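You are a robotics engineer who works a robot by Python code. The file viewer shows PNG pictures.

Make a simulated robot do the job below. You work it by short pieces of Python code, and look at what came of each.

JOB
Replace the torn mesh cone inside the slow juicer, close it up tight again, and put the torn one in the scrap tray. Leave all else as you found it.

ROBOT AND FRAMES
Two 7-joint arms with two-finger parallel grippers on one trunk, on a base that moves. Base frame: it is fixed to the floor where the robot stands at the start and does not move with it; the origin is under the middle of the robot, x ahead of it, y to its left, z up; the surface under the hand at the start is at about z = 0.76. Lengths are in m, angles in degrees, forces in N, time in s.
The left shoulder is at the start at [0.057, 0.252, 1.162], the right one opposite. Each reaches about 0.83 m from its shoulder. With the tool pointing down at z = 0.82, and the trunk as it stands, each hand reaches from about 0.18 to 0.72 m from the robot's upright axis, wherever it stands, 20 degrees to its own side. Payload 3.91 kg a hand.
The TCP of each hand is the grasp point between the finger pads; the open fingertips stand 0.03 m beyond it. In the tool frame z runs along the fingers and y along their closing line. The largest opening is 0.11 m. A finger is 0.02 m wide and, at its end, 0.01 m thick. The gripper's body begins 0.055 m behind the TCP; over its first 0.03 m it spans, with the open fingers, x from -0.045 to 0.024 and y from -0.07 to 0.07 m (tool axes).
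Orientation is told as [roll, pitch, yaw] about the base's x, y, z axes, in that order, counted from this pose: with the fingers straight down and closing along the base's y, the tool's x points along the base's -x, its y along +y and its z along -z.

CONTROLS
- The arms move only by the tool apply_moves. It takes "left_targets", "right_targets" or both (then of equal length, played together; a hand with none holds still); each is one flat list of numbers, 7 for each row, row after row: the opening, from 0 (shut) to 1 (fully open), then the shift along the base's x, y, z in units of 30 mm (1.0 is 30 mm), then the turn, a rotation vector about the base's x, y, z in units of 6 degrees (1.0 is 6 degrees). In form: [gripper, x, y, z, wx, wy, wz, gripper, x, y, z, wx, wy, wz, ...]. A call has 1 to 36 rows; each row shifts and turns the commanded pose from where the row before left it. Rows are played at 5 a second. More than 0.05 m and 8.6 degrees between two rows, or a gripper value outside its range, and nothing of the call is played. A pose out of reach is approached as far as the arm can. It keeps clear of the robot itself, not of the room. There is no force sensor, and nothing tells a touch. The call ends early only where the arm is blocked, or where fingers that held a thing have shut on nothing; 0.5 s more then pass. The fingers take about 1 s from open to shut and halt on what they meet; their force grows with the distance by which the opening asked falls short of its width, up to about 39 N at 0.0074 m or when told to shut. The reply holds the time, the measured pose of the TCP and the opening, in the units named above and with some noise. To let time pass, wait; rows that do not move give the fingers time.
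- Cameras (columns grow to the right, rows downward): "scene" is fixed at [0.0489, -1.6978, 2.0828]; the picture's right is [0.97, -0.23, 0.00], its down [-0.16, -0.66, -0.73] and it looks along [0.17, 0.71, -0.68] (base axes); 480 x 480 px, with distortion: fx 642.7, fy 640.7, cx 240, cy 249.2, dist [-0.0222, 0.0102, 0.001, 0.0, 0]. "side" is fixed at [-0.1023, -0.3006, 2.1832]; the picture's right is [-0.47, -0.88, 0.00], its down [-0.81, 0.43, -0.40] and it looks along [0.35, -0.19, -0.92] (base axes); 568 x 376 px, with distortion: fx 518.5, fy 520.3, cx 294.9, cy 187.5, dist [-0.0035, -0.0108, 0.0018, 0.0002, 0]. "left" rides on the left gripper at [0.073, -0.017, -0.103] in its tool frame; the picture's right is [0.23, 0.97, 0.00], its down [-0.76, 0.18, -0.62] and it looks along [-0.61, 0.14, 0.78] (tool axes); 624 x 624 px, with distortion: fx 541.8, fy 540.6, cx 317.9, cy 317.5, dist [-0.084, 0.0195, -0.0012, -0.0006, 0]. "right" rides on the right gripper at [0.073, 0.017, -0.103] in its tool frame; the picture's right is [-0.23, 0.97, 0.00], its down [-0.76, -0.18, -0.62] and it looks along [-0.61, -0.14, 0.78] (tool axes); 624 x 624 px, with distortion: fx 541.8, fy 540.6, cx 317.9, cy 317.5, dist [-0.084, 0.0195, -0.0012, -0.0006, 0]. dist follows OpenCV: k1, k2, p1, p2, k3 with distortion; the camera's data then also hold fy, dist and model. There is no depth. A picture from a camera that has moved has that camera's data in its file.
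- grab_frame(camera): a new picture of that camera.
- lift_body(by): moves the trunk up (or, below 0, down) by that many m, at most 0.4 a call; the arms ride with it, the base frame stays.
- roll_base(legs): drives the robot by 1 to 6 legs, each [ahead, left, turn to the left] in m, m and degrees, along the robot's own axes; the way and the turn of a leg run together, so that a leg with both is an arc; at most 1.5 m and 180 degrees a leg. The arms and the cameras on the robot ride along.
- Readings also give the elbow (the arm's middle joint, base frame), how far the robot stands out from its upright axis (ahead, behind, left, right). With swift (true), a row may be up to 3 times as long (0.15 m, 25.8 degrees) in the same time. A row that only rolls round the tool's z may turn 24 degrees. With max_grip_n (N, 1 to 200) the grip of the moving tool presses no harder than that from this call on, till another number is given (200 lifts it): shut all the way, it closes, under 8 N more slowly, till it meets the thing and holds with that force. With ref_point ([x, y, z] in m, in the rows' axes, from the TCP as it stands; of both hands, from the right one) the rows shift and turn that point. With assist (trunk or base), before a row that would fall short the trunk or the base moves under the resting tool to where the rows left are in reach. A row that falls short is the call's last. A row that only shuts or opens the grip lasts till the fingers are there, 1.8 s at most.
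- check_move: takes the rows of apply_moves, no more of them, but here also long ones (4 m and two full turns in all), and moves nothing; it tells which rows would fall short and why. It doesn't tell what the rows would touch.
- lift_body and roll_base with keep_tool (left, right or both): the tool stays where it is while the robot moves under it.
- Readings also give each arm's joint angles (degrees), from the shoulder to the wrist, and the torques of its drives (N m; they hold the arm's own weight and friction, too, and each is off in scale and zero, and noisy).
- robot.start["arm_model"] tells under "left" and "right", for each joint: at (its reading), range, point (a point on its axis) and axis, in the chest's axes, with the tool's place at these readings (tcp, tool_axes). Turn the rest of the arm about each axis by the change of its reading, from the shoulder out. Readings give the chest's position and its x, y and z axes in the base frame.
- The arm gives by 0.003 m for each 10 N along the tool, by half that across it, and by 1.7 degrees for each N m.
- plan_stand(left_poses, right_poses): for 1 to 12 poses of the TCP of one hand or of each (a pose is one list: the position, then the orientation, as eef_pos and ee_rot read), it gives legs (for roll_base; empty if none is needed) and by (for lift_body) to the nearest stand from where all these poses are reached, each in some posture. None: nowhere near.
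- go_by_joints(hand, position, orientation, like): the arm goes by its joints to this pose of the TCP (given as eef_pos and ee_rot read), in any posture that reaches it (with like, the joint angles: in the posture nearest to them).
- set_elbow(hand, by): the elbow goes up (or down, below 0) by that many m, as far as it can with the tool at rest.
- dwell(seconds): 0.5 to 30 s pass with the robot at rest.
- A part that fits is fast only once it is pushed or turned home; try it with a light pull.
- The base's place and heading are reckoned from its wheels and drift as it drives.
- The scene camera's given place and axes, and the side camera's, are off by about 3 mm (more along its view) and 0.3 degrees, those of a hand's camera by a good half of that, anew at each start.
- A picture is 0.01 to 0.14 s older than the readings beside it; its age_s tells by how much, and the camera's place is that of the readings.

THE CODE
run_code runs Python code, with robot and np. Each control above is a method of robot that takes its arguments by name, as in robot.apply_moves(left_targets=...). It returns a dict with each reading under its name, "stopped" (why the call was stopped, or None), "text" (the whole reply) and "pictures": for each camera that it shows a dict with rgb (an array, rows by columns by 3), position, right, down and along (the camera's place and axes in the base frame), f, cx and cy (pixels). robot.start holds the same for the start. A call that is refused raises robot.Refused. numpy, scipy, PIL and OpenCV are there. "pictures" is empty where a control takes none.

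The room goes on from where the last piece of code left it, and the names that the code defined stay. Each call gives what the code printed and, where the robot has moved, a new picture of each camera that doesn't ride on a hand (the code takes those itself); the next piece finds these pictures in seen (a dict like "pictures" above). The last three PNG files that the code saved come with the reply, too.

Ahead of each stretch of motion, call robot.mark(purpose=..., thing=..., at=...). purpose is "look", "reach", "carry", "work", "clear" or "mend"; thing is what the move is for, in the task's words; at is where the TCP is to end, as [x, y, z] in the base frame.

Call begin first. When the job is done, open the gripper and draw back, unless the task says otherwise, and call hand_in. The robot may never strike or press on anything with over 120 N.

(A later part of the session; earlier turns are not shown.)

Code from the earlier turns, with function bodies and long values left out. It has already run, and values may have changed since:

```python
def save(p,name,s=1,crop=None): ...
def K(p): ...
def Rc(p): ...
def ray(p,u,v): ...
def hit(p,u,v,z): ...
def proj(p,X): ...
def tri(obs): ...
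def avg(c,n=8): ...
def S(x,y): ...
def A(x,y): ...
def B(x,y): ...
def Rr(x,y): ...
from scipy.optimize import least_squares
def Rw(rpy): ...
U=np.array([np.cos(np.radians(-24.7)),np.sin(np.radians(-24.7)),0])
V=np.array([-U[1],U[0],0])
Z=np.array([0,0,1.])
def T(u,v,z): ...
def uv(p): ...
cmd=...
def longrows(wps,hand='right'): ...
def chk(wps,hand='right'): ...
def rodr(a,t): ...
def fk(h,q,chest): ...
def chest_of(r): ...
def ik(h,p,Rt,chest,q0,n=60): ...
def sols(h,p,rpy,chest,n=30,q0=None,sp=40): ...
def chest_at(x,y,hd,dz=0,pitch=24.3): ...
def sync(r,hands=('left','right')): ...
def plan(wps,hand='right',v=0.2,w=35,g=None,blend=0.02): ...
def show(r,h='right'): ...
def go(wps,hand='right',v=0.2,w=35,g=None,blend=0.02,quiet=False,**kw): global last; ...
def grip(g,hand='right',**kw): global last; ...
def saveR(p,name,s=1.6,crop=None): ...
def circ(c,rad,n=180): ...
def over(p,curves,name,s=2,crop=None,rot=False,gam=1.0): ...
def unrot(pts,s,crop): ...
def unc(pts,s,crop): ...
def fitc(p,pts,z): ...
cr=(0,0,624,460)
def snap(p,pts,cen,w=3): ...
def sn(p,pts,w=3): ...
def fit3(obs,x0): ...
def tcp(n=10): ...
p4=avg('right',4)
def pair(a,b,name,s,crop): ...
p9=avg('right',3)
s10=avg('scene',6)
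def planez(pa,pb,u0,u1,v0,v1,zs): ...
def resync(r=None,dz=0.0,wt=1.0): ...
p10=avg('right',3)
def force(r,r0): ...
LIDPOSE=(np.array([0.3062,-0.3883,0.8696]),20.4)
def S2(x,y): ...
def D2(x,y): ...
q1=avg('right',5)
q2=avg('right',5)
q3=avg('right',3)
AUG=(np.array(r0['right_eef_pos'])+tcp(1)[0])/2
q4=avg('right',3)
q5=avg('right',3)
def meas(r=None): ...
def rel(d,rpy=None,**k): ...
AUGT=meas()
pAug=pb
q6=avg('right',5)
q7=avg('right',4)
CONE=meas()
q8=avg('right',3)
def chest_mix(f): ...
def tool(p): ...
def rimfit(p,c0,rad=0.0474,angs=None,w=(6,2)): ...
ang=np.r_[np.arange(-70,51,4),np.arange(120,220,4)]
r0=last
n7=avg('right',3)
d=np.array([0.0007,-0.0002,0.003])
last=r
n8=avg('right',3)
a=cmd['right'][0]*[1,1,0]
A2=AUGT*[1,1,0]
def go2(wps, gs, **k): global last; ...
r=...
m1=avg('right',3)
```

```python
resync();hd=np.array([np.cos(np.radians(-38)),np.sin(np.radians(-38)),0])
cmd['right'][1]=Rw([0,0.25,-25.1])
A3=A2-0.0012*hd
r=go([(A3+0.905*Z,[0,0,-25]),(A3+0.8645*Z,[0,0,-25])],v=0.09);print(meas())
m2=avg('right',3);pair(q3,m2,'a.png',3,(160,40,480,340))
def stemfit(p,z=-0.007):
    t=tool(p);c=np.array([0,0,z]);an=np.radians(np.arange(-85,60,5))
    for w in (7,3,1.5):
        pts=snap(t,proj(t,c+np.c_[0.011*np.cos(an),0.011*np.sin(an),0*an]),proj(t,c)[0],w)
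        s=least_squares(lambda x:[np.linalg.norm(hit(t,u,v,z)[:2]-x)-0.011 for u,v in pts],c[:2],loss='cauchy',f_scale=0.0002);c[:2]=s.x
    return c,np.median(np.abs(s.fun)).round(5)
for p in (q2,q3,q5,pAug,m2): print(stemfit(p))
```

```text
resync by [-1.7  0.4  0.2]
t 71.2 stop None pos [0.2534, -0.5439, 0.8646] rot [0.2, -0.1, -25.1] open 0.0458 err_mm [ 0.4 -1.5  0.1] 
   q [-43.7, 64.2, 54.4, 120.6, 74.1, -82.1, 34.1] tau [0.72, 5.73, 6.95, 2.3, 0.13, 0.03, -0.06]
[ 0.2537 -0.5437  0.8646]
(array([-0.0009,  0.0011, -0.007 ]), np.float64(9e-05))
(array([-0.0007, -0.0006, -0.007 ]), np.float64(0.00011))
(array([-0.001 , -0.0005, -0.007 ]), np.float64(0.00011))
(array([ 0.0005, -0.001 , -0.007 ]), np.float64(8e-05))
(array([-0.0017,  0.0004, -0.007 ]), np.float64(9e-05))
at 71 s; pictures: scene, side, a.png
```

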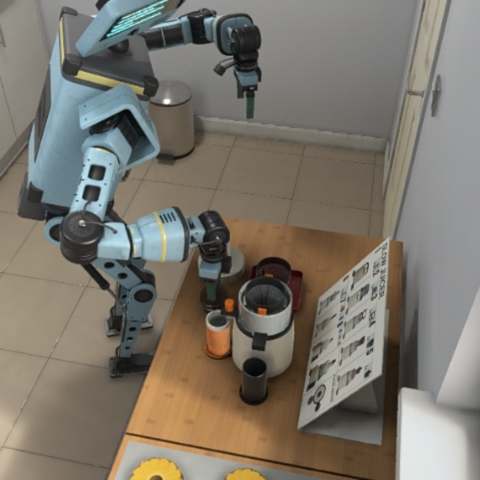

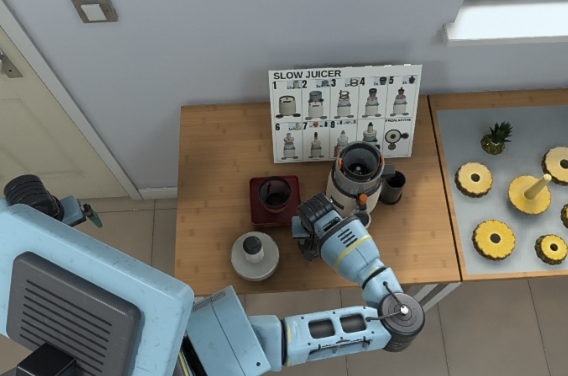

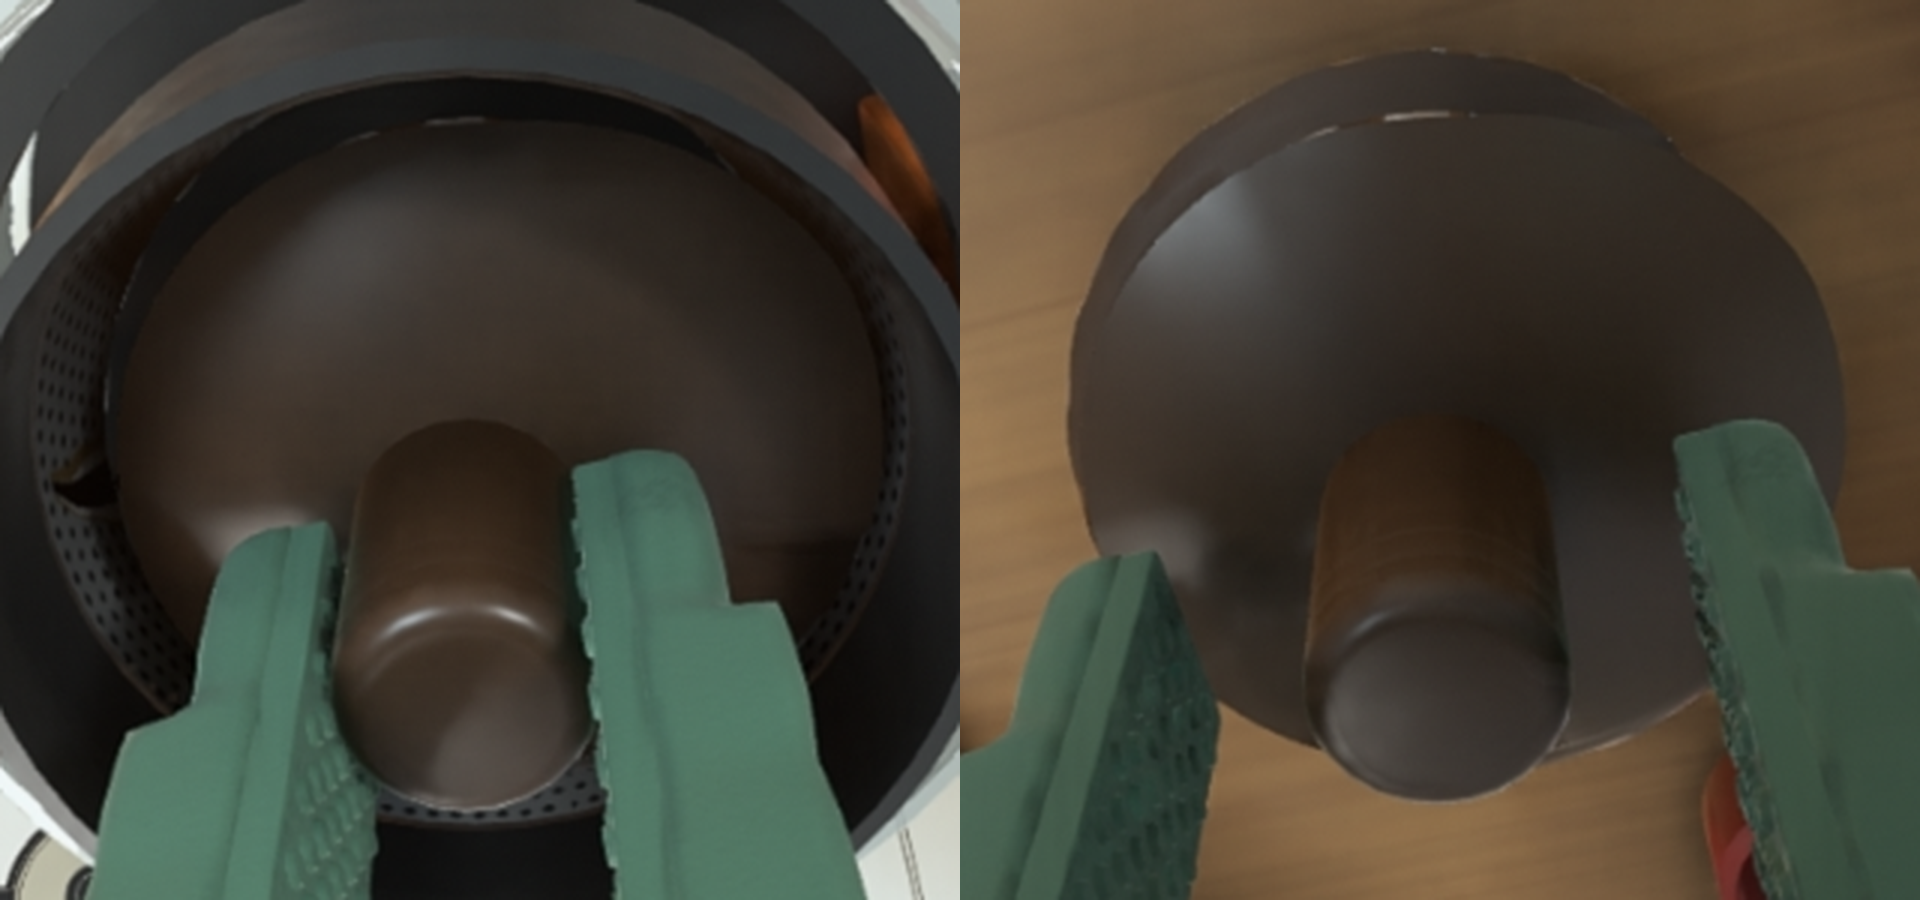

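```python
d=0.0009*V-0.0004*U-0.0005*Z
r=robot.apply_moves(right_targets=[0.3,*map(float,d/0.03),0,0,0, 0,0,0,0,0,0,0],max_grip_n=200);last=r
cmd['right'][0]=cmd['right'][0]+d;cmd['right'][2]=0;show(r)
m3=avg('right',3);print(stemfit(m3))
JA=np.array([0.3426,-0.7253,0]);a=cmd['right'][0]*[1,1,0]
robot.mark(purpose='carry',thing='auger of the slow juicer',at=[0.3426,-0.7253,1.026])
r=go([(a+1.02*Z,[0,0,-25]),(T(0.505,-0.428,1.138),[0,0,-25]),(JA+1.138*Z,[0,0,-25])],v=0.18,blend=0.03);print(meas())
m4=avg('right',3);print(stemfit(m4));over(m4,[circ([0.3422,-0.7254,1.005],0.0474,60)],'a.png',2,cr,True,0.65)
```

```text
t 71.9 stop None pos [0.2543, -0.5425, 0.8646] rot [0.2, -0.1, -25.1] open 0.021 err_mm [ 1.2 -1.1  0.6] 
   q [-43.7, 64.3, 54.3, 120.7, 74.0, -82.0, 34.3] tau [1.44, 5.61, 7.15, 2.51, 0.17, 0.01, -0.11]
(array([-0.0013, -0.0005, -0.007 ]), np.float64(0.00011))
Traceback (most recent call last):
  File "code49", line 8, in <module>
    r=go([(a+1.02*Z,[0,0,-25]),(T(0.505,-0.428,1.138),[0,0,-25]),(JA+1.138*Z,[0,0,-25])],v=0.18,blend=0.03);print(meas())
  File "code7", line 26, in go
    if 'every row is in reach' not in c['text']: raise RuntimeError(c['text'])
                                                 ^^^^^^^^^^^^^^^^^^^^^^^^^^^^^
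RuntimeError: right hand would fall short: row 9, 10, 12 (row 9: joint 1, 6 at its end (1 is at the shoulder); short by 0.012 m and 0.0 degrees; another posture of the arm reaches the last pose; with assist the robot looks for a place from which the rows are in reach)
at 72 s; pictures: scene, side
```

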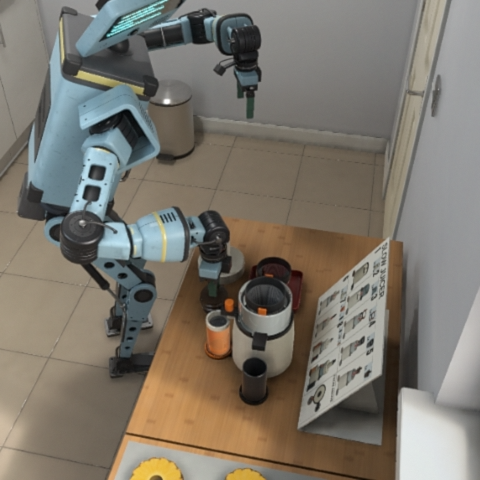

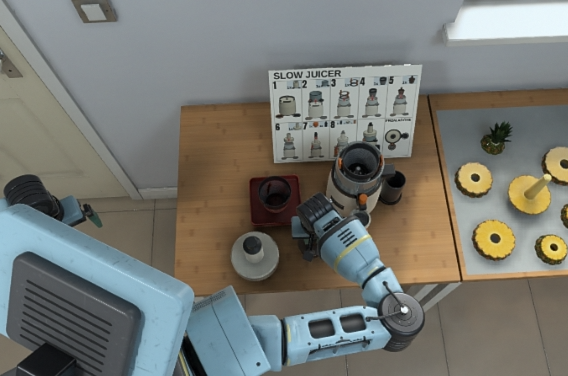

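```python
r=robot.lift_body(by=0.08);last=r;print(r['stopped'],r['chest position'],r['trunk travel left (down, up)'])
cmd['right'][0]=meas();cmd['right'][1]=Rw((np.array(r['right_ee_rot'])+tcp(1)[1]-[0,-0.07,0.2])/2);show(r)
a=cmd['right'][0]*[1,1,0]
r=go([(a+1.02*Z,[0,0,-25]),(T(0.505,-0.428,1.138),[0,0,-25]),(JA+1.138*Z,[0,0,-25])],v=0.18,blend=0.03);print(meas())
m4=avg('right',3);print(stemfit(m4));over(m4,[circ([0.3422,-0.7254,1.005],0.0474,60)],'a.png',2,cr,True,0.65)
```

```text
None [-0.0108, -0.0001, 1.2593] [-0.508, 0.006]
t 73.4 stop None pos [0.2548, -0.5427, 0.9435] rot [0.3, -0.1, -25.1] open 0.021 err_mm [ 0.1  0.4 -0.4] 
   q [-23.7, 59.3, 32.4, 114.0, 65.2, -96.7, 30.9] tau [3.67, 11.99, 7.31, 4.21, 0.23, -0.19, -0.09]
t 76.2 stop None pos [0.3429, -0.7223, 1.1398] rot [-0.2, 0.1, -25.0] open 0.021 err_mm [0.3 3.  1.8] 
   q [-34.8, 98.8, 47.5, 61.2, 93.5, -96.5, 2.7] tau [8.55, 14.33, 7.21, -0.1, 0.17, 0.02, -0.13]
[ 0.3427 -0.7223  1.1396]
(array([-0.0012, -0.0005, -0.007 ]), np.float64(6e-05))
at 76 s; pictures: scene, side, a.png
```

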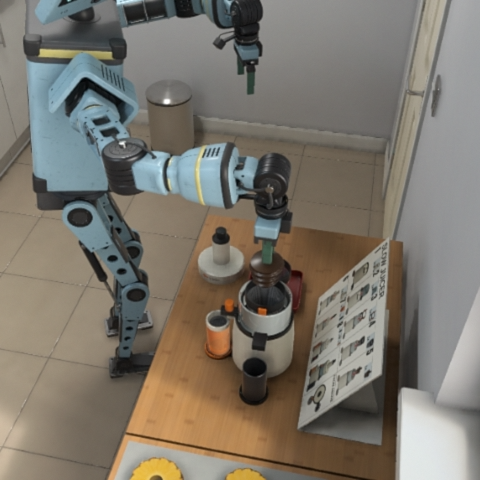

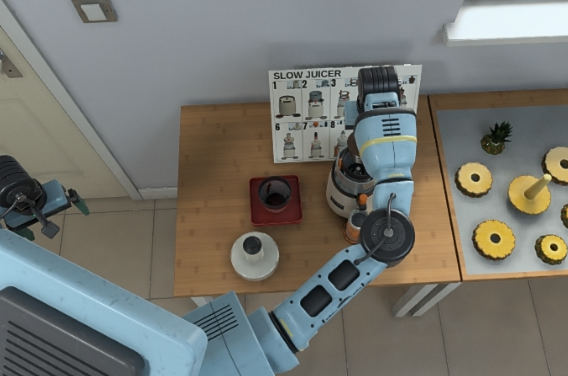

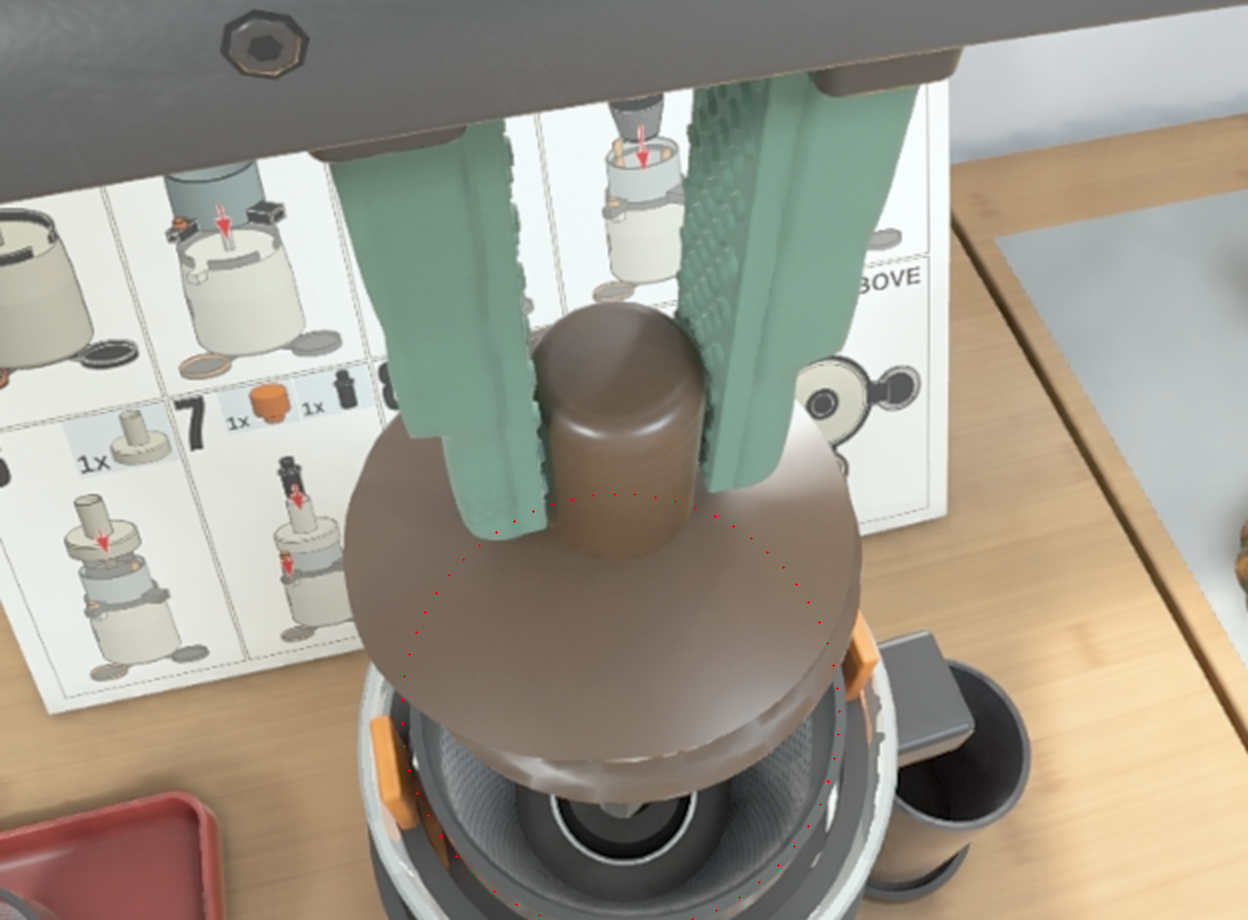

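```python
resync(wt=0.8)
r=go([(JA+1.11*Z,[0,0,-25]),(JA+1.058*Z,[0,0,-25])],v=0.1);print(meas())
m5=avg('right',3)
ang2=np.r_[np.arange(100,135,3),np.arange(200,250,3),np.arange(135,200,5),np.arange(-30,10,5)]
for p,z in ((q2,-0.021),(q3,-0.021),(q4,-0.038),(m5,1.005-meas()[2])):
    c,e=rimfit(tool(p),[0,0,z],angs=ang2,w=(4,2));print(c,e)
over(tool(m5),[circ(c,0.0474,60),circ([-0.001,-0.0005,1.005-meas()[2]],0.0474,60)],'a.png',2.5,(100,0,524,400),True,0.65)
over(tool(q4),[circ([-0.001,-0.0005,-0.038],0.0474,60)],'b.png',2.5,(100,0,524,400),True,0.65)
```

```text
resync by [0.1 3.  1.6]
t 77.8 stop None pos [0.343, -0.727, 1.0561] rot [-0.2, 0.1, -25.0] open 0.021 err_mm [ 0.4 -1.7 -1.9] 
   q [-43.3, 97.8, 42.2, 61.6, 98.8, -83.6, 2.0] tau [8.98, 12.07, 7.15, -1.04, 0.09, -0.15, -0.1]
[ 0.3425 -0.7277  1.0566]
[-0.0008  0.0002 -0.0217] 5e-05
[-0.0009 -0.0001 -0.0217] 6e-05
[-0.0009  0.0003 -0.0396] 5e-05
[-0.0007  0.001  -0.0523] 5e-05
at 78 s; pictures: scene, side, a.png, b.png
```

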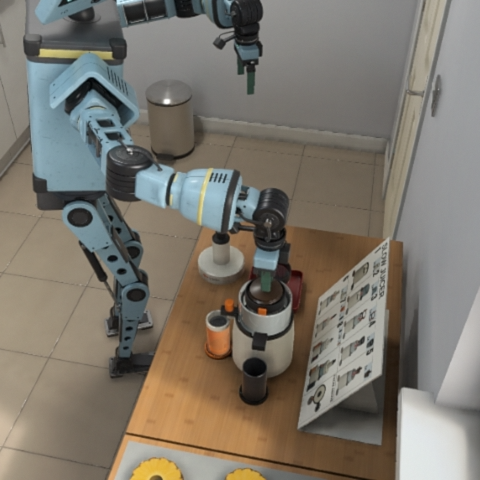

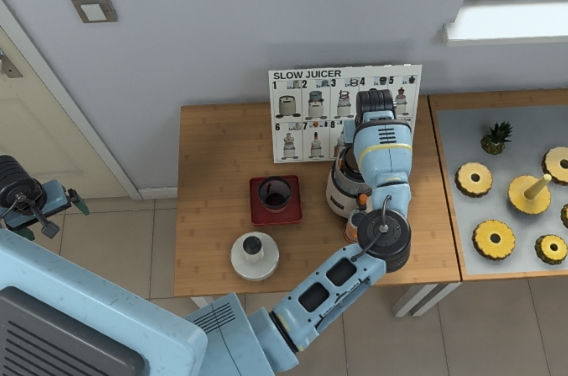

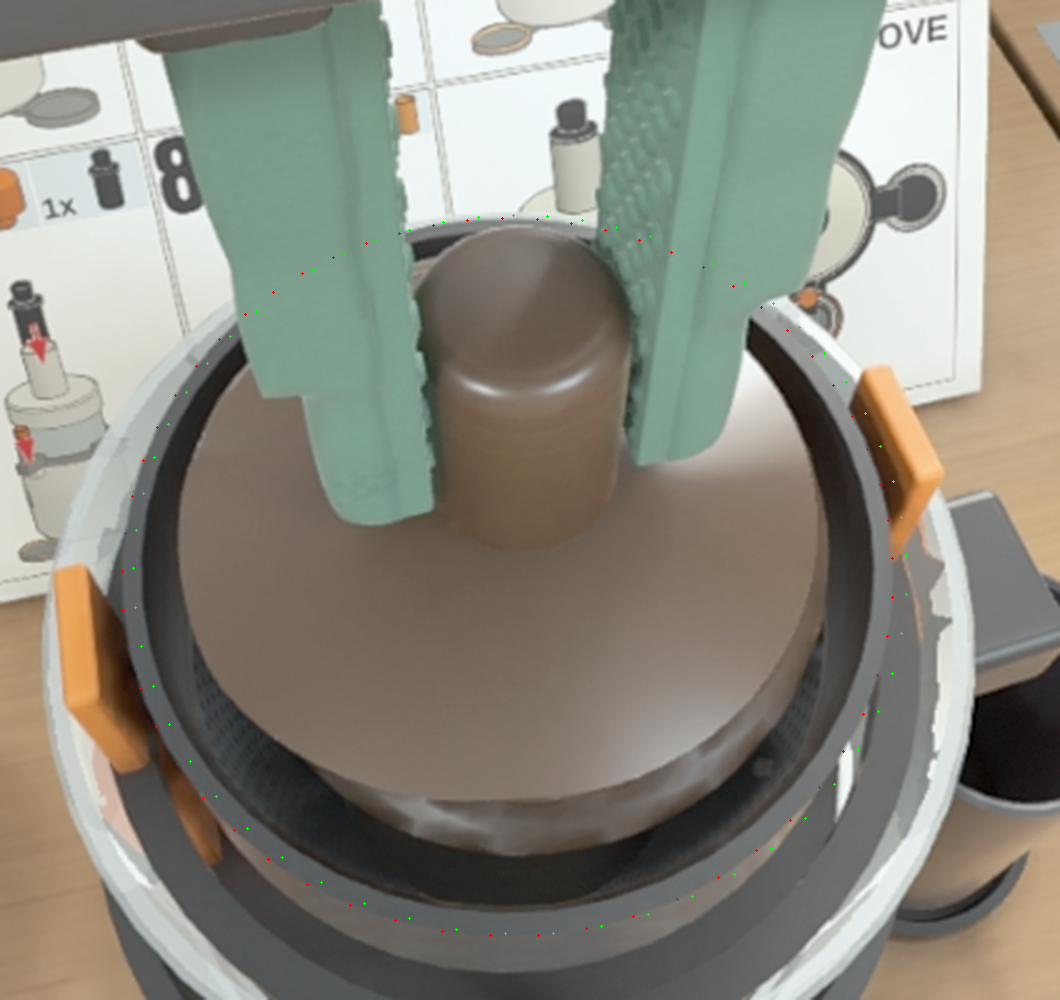

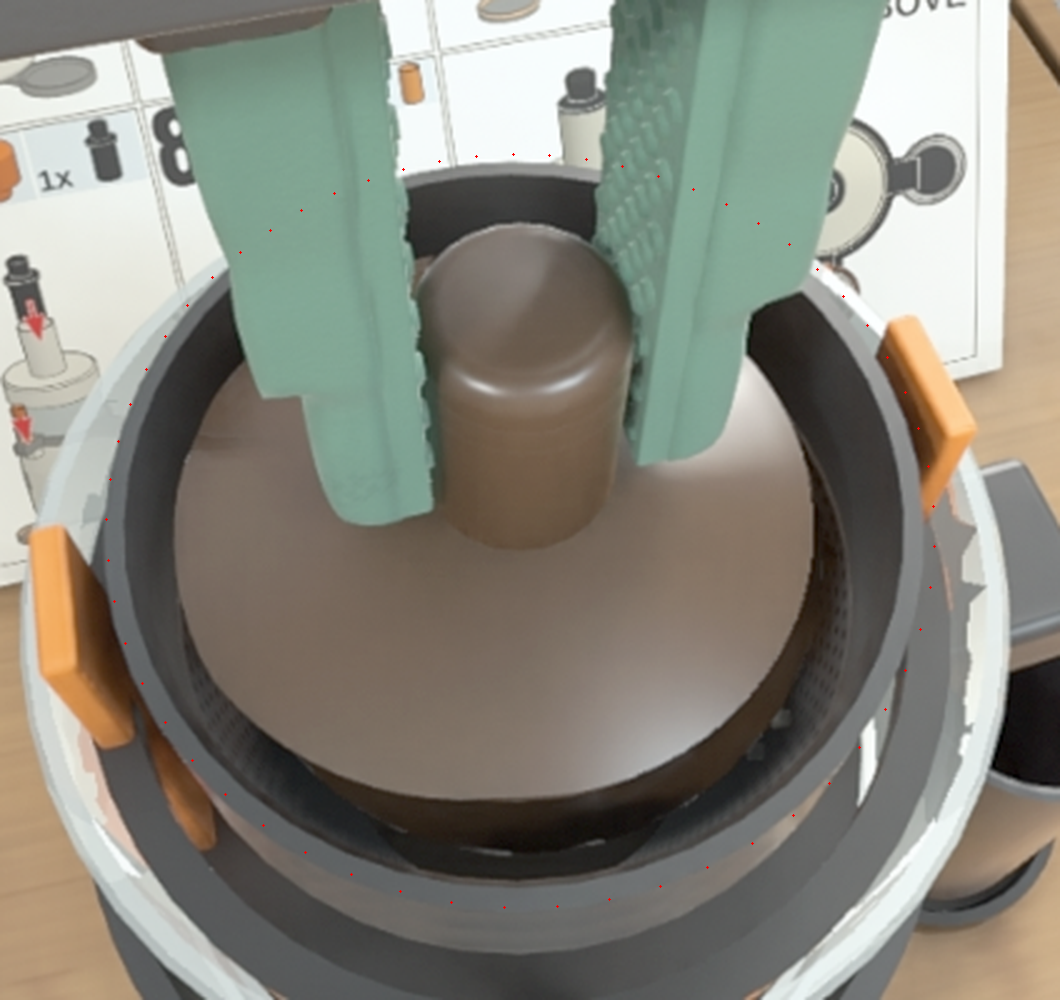

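```python
r0=last
for d in (0.0014*V+0.0003*U-0.011*Z,-0.008*Z,-0.0135*Z):
    r=rel(d,v=0.035);f=force(r,r0);print(f,meas())
    if f[2]>5: break
m6=avg('right',3);pair(q3,m6,'a.png',2,(60,0,560,460))
print(rimfit(tool(m6),[0,0,1.005-meas()[2]],angs=ang2,w=(4,2)),stemfit(m6),AUG)
```

```text
t 78.7 stop None pos [0.3435, -0.7251, 1.0464] rot [-0.1, 0.1, -25.0] open 0.021 err_mm [ 0.  -0.9 -0.6] 
   q [-44.5, 97.8, 41.5, 62.2, 99.6, -81.8, 2.4] tau [9.01, 10.98, 7.25, -0.61, 0.03, -0.08, -0.05]
[ 1.2 -0.6  0.1] [ 0.3434 -0.7254  1.046 ]
t 79.6 stop None pos [0.3436, -0.7255, 1.0388] rot [-0.2, 0.1, -25.0] open 0.021 err_mm [ 0.1 -1.3 -0.2] 
   q [-45.9, 98.3, 40.9, 61.6, 100.7, -80.3, 2.1] tau [9.06, 11.15, 7.11, -1.18, 0.11, -0.08, -0.1]
[ 1.2  0.4 -0.3] [ 0.3432 -0.7258  1.0389]
t 80.5 stop None pos [0.3447, -0.7255, 1.0267] rot [-0.2, 0.1, -25.0] open 0.021 err_mm [ 1.2 -1.3  1.2] 
   q [-47.9, 98.9, 40.1, 61.1, 102.3, -78.0, 1.7] tau [7.93, 9.58, 6.07, -0.58, 0.14, 0.07, -0.06]
[1.7 0.  3.5] [ 0.3442 -0.7258  1.0268]
(array([ 0.0004, -0.0008, -0.0239]), np.float64(0.00017)) (array([-0.0008, -0.0006, -0.007 ]), np.float64(9e-05)) [ 0.3424 -0.7267  1.0263]
at 81 s; pictures: scene, side, a.png
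```

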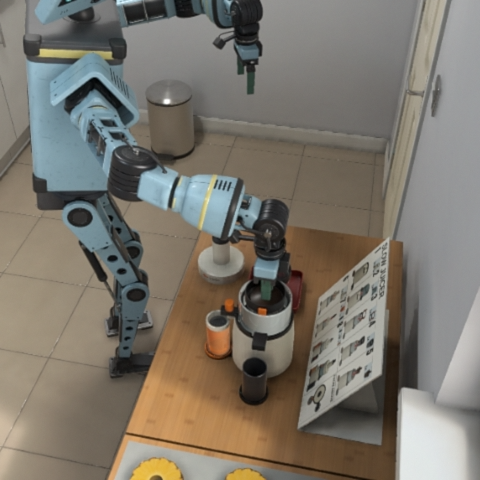

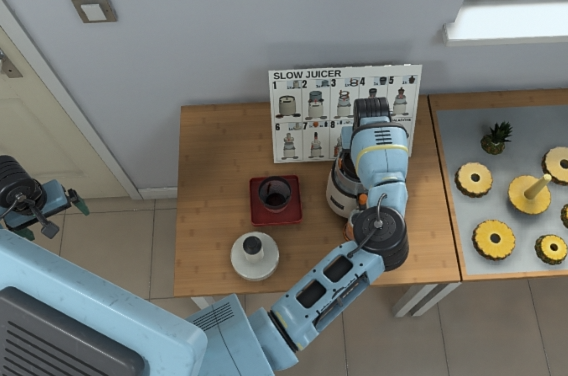

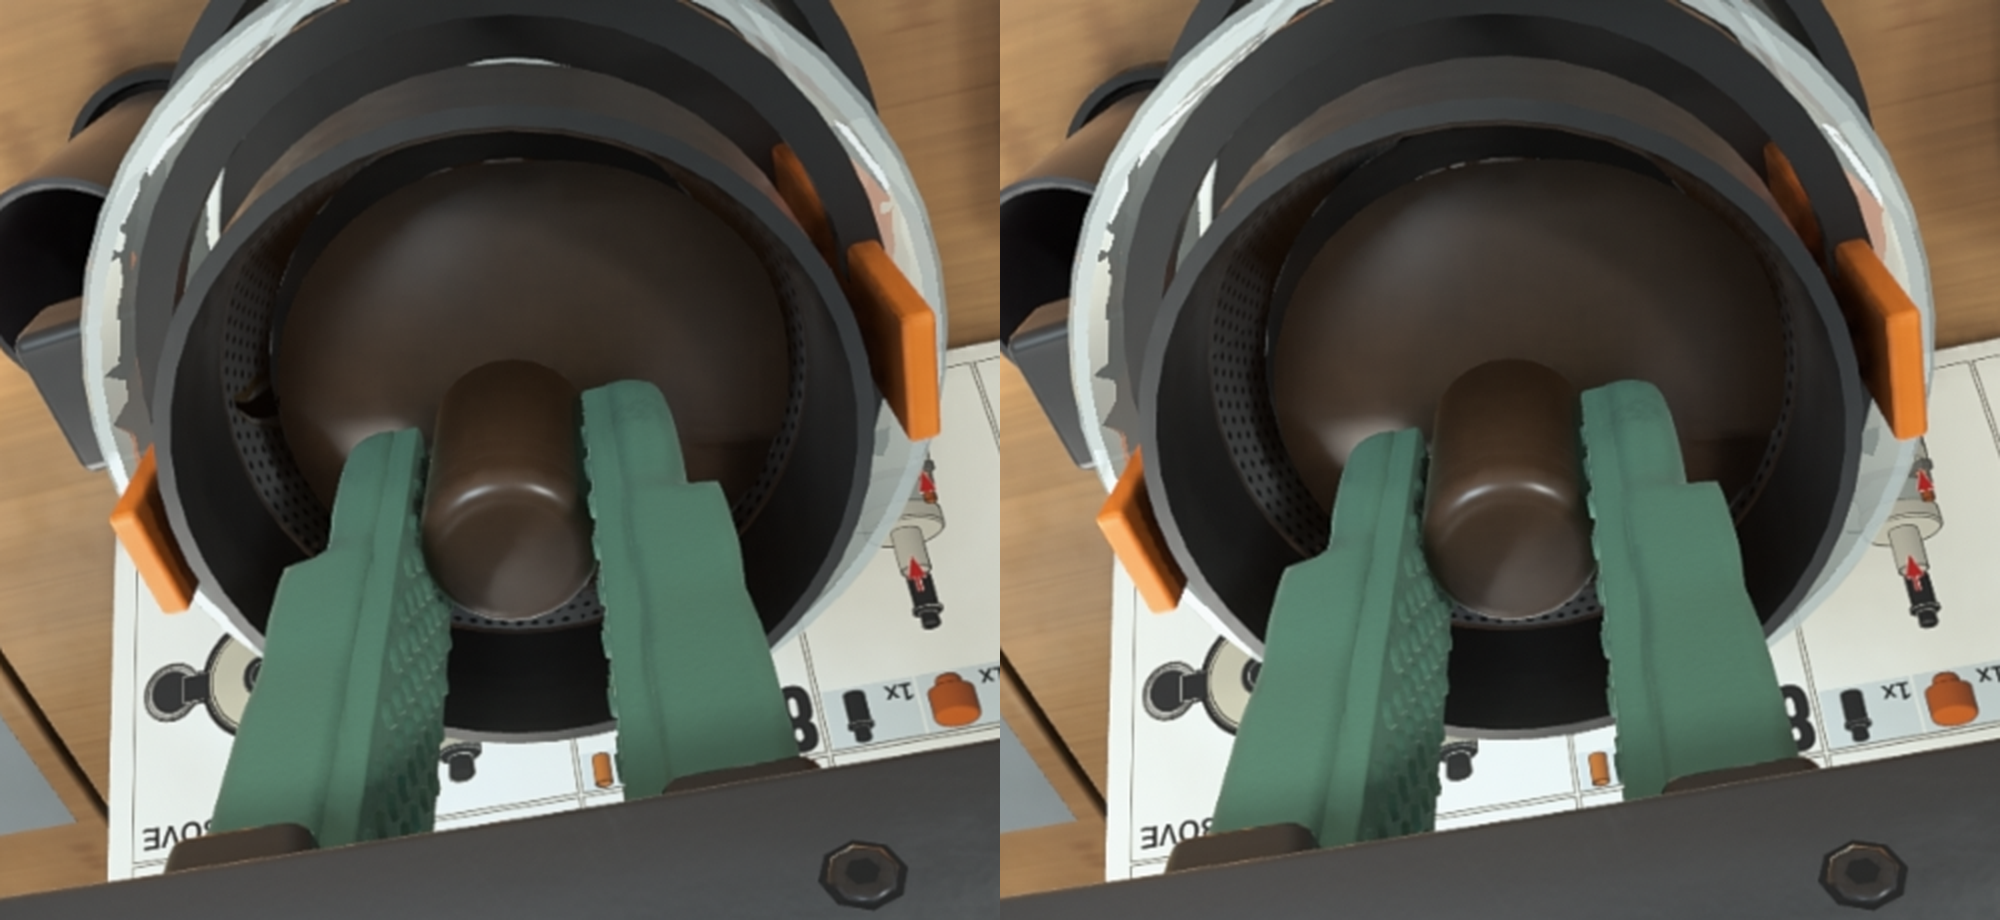

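```python
robot.mark(purpose='work',thing='auger of the slow juicer',at=[0.3430,-0.7262,1.026])
r=rel(-0.0009*V-0.0003*U-0.0025*Z,v=0.03);print(force(r,r0),meas())
```

```text
t 81.0 stop None pos [0.3443, -0.7257, 1.0266] rot [-0.1, -0.2, -25.0] open 0.021 err_mm [ 1.5 -0.9  3.6] 
   q [-47.9, 98.7, 40.1, 61.1, 102.4, -77.8, 1.4] tau [6.2, 8.9, 4.64, -0.64, 0.07, -0.16, -0.07]
[1.6 0.4 8. ] [ 0.3439 -0.7256  1.0265]
at 81 s; pictures: scene, side
```

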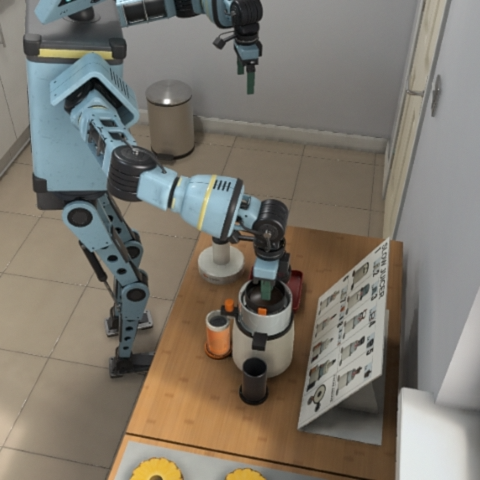

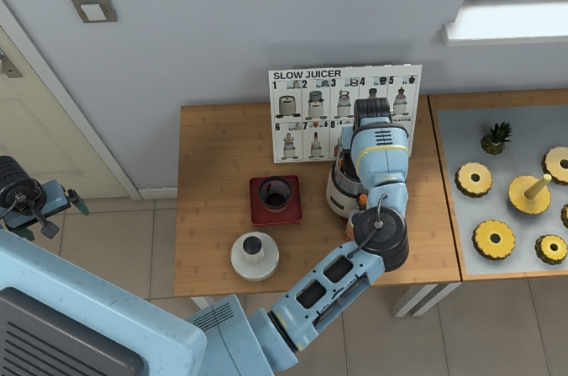

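```python
robot.mark(purpose='clear',thing='auger of the slow juicer',at=[0.343,-0.726,1.09])
r=robot.apply_moves(right_targets=[0.12,0,0,0.11,0,0,0, 0.42,0,0,0,0,0,0]);last=r
cmd['right'][0]=cmd['right'][0]+0.0033*Z;cmd['right'][2]=0.42;show(r)
m7=avg('right',3);pair(q2,m7,'a.png',2,(60,0,560,460));M7=meas()
resync();a=cmd['right'][0]*[1,1,0];L2=LIDPOSE[0]*[1,1,0]
robot.mark(purpose='reach',thing='slow juicer lid',at=[float(x) for x in LIDPOSE[0]])
r=go2([(a+1.095*Z,[0,0,-25]),(T(0.55,-0.41,1.085),[0,0,-8]),(L2+0.99*Z,[0,0,20]),(L2+0.96*Z,[0,0,20.3])],(0.2,0.7),v=0.2,w=40,blend=0.02);print(meas())
m8=avg('right',3);over(m8,[circ(LIDPOSE[0]+0.0115*Z,0.0248,60)],'b.png',2,cr,True,0.8)
```

```text
t 81.8 stop None pos [0.3435, -0.7271, 1.0248] rot [-0.1, -0.1, -25.0] open 0.0457 err_mm [ 0.7 -2.3 -1.5] 
   q [-47.7, 98.6, 40.1, 61.2, 102.3, -77.8, 1.4] tau [8.8, 9.65, 6.55, -1.05, 0.05, -0.16, -0.06]
resync by [ 0.5 -2.2 -1.4]
t 85.0 stop None pos [0.305, -0.3873, 0.9602] rot [-0.1, 0.1, 20.5] open 0.0778 err_mm [-1.2  1.   0.2] 
   q [-48.8, 102.8, 32.8, 126.3, 80.1, -65.9, 27.3] tau [8.8, 5.37, 6.7, 1.47, 0.13, -0.16, -0.15]
[ 0.305  -0.3876  0.9602]
at 85 s; pictures: scene, side, a.png, b.png
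```

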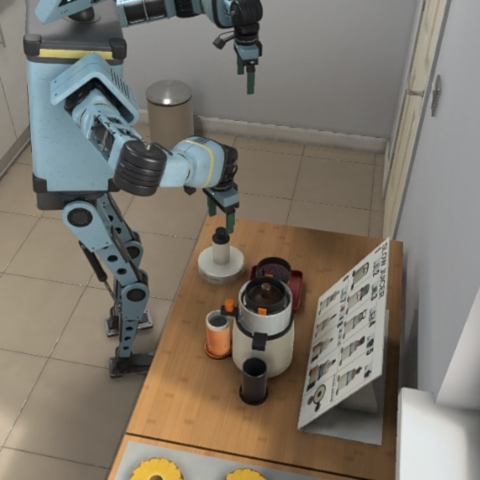

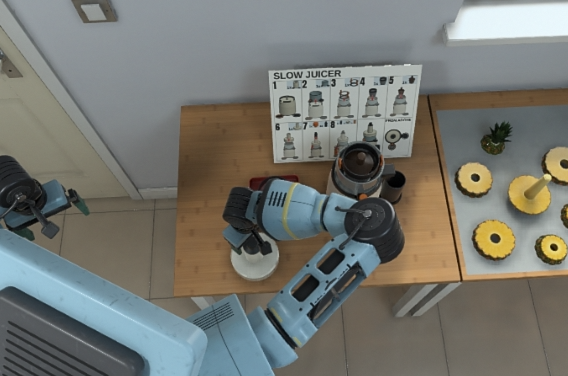

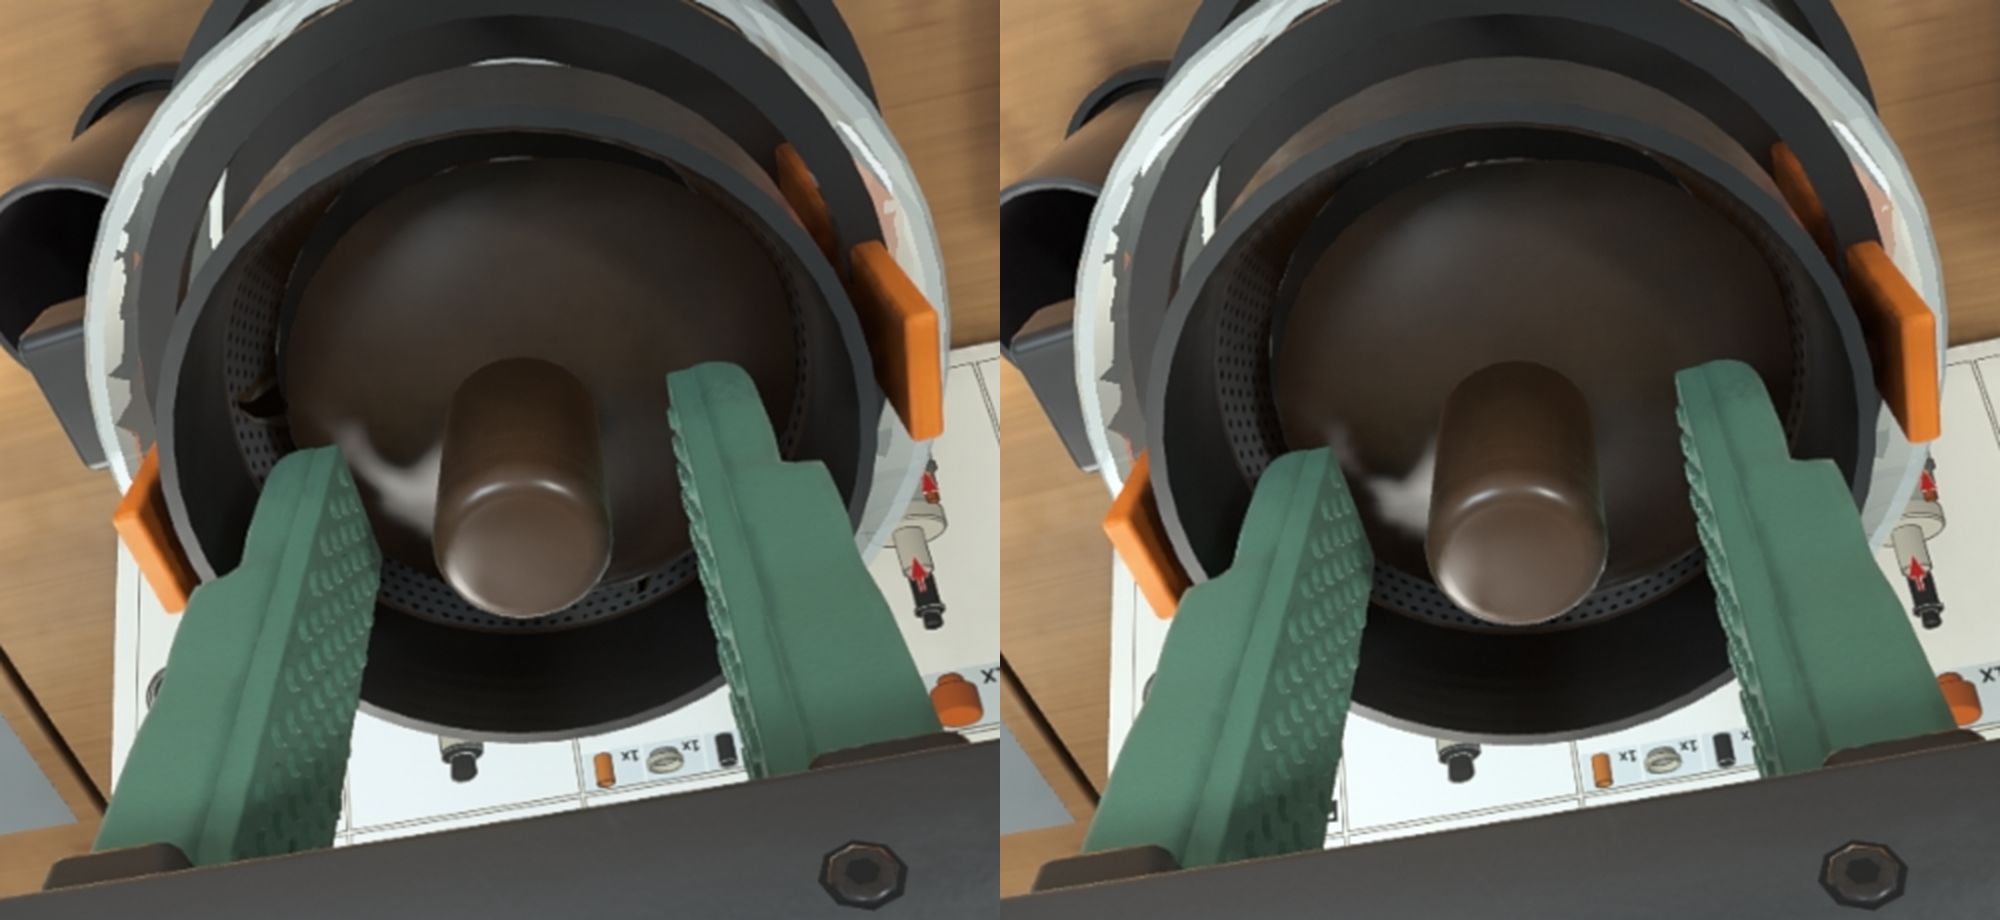

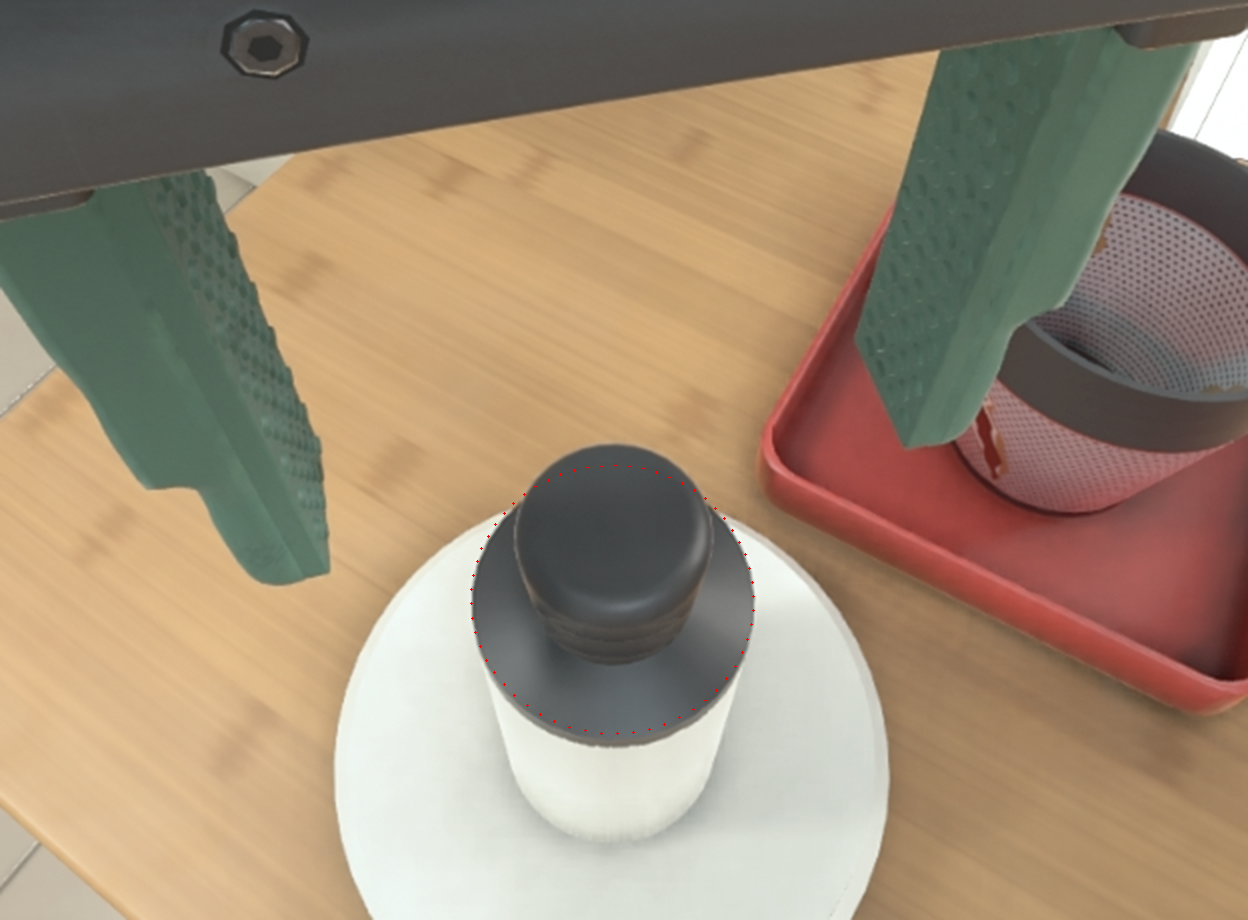

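```python
resync(wt=0.8)
r=go([(L2+0.93*Z,[0,0,20.3]),(L2+0.8696*Z,[0,0,20.3])],v=0.11);print(meas())
m9=avg('right',3)
an3=np.r_[np.arange(35,100,4),np.arange(-130,-62,4)]
an4=np.r_[np.arange(85,130,3),np.arange(-155,-85,3)]
for p in (p4,p9,p10,m9): print(rimfit(tool(p),[0,0,0.011],0.0248,an3,(4,2)),rimfit(tool(p),[0,0,-0.079],0.067,an4,(4,2)))
pair(p4,m9,'a.png',2,(100,0,524,460))
an5=np.r_[np.arange(75,125,3),np.arange(-150,-95,3)]
for p,nm in ((q1,'q1'),(q2,'q2'),(q6,'q6'),(q7,'q7'),(n8,'n8'),(m5,'m5'),(m7,'m7')):
    yw=np.degrees(np.arctan2(p['along'][1],p['along'][0]))+13.2
    print(nm,rimfit(p,[0.3414,-0.726,0.988],0.0613,an5+yw,(4,2)))
```

```text
resync by [-1.2  0.7  0.2]
t 86.7 stop None pos [0.3057, -0.3866, 0.8693] rot [-0.1, 0.1, 20.5] open 0.0778 err_mm [-0.5  1.7 -0.3] 
   q [-57.9, 120.0, 19.0, 118.3, 73.7, -40.9, 37.9] tau [10.72, 4.39, 4.6, 1.44, 0.13, 0.0, -0.04]
[ 0.306  -0.3866  0.8688]
(array([-0.0009, -0.0007,  0.0106]), np.float64(4e-05)) (array([-0.0005, -0.0008, -0.0789]), np.float64(5e-05))
(array([-0.0012, -0.0001,  0.0109]), np.float64(5e-05)) (array([-0.0005, -0.0004, -0.0789]), np.float64(4e-05))
(array([-0.001 , -0.0002,  0.0108]), np.float64(6e-05)) (array([-0.0004, -0.0004, -0.0789]), np.float64(3e-05))
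(array([ 0.0018, -0.0008,  0.0114]), np.float64(0.0002)) (array([-0.0002, -0.0017, -0.0783]), np.float64(4e-05))
q1 (array([ 0.3409, -0.7262,  0.9897]), np.float64(8e-05))
q2 (array([ 0.3407, -0.726 ,  0.9876]), np.float64(7e-05))
q6 (array([ 0.3414, -0.7259,  0.9888]), np.float64(4e-05))
q7 (array([ 0.3404, -0.7263,  0.9892]), np.float64(5e-05))
n8 (array([ 0.3404, -0.7269,  0.9882]), np.float64(6e-05))
m5 (array([ 0.3409, -0.727 ,  0.9893]), np.float64(4e-05))
m7 (array([ 0.3409, -0.7263,  0.9887]), np.float64(5e-05))
at 87 s; pictures: scene, side, a.png
```

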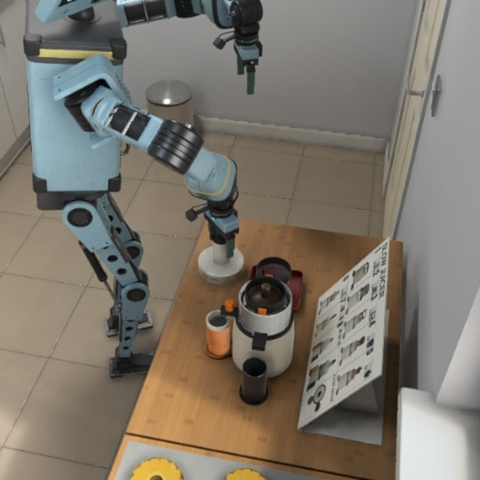

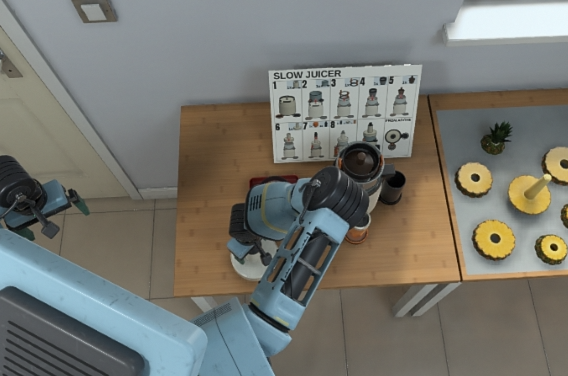

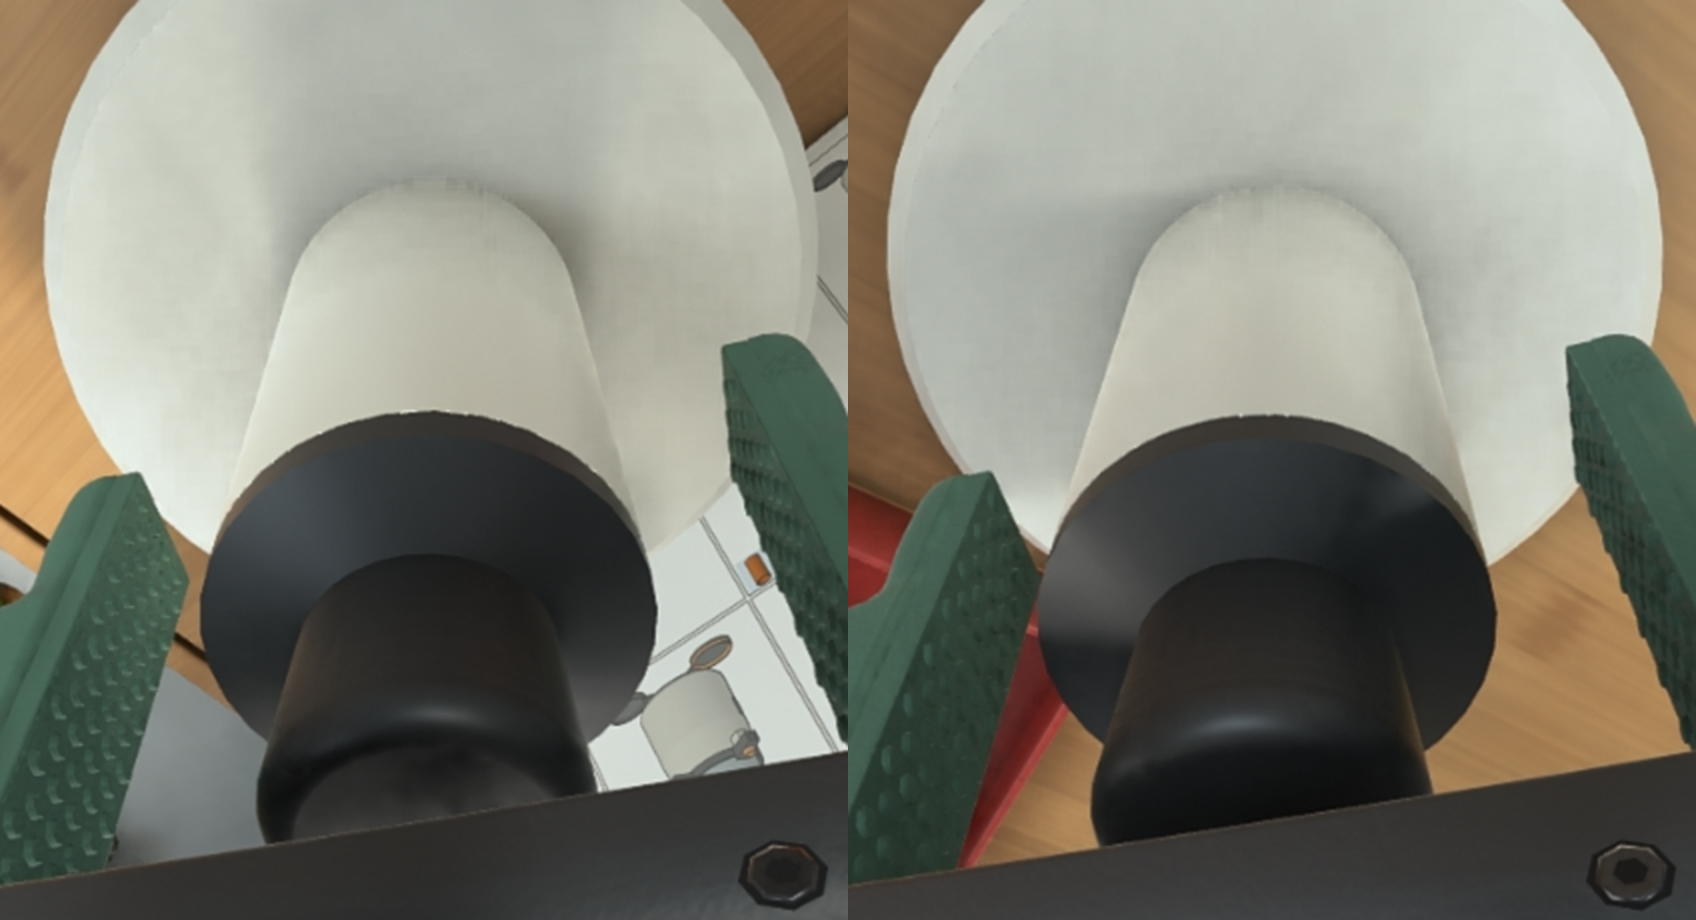

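```python
d=Rw([0,0,20.3]).apply([0.0002,-0.0013,0.0005])
r=robot.apply_moves(right_targets=[0.56,*map(float,d/0.03),0,0,0, 0,0,0,0,0,0,0]);last=r
cmd['right'][0]=cmd['right'][0]+d;cmd['right'][2]=0;show(r)
k1=avg('right',3);print(rimfit(tool(k1),[0,0,-0.079],0.067,an4,(4,2)))
JL=np.array([0.3414,-0.7256,0]);a=cmd['right'][0]*[1,1,0]
robot.mark(purpose='carry',thing='slow juicer lid',at=[0.3414,-0.7256,1.094])
r=go([(a+1.0*Z,[0,0,20.3]),(T(0.525,-0.37,1.152),[0,0,40]),(JL+1.152*Z,[0,0,55])],v=0.18,blend=0.03);print(meas())
k2=avg('right',3);print(rimfit(tool(k2),[0,0,-0.079],0.067,an4,(4,2)))
s20=avg('scene',6);pair(s10,s20,'b.png',6,(195,215,315,390))
```

```text
t 87.8 stop None pos [0.3066, -0.3874, 0.871] rot [-0.1, 0.0, 20.5] open 0.0497 err_mm [-0.2  2.   0.9] 
   q [-57.8, 119.9, 19.0, 118.0, 74.1, -40.8, 37.2] tau [10.18, 4.21, 4.84, 0.94, 0.3, 0.02, -0.17]
(array([-0.0012, -0.0002, -0.0789]), np.float64(4e-05))
t 91.5 stop None pos [0.3421, -0.7242, 1.1534] rot [0.0, 0.2, 55.4] open 0.0497 err_mm [0.7 1.4 1.4] 
   q [-13.9, 108.7, 9.8, 59.5, 111.7, -87.4, -81.1] tau [8.65, 17.66, 6.73, -2.77, 0.04, -0.01, -0.09]
[ 0.3422 -0.7248  1.1533]
(array([-0.0013, -0.0002, -0.0789]), np.float64(4e-05))
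at 91 s; pictures: scene, side, b.png
```

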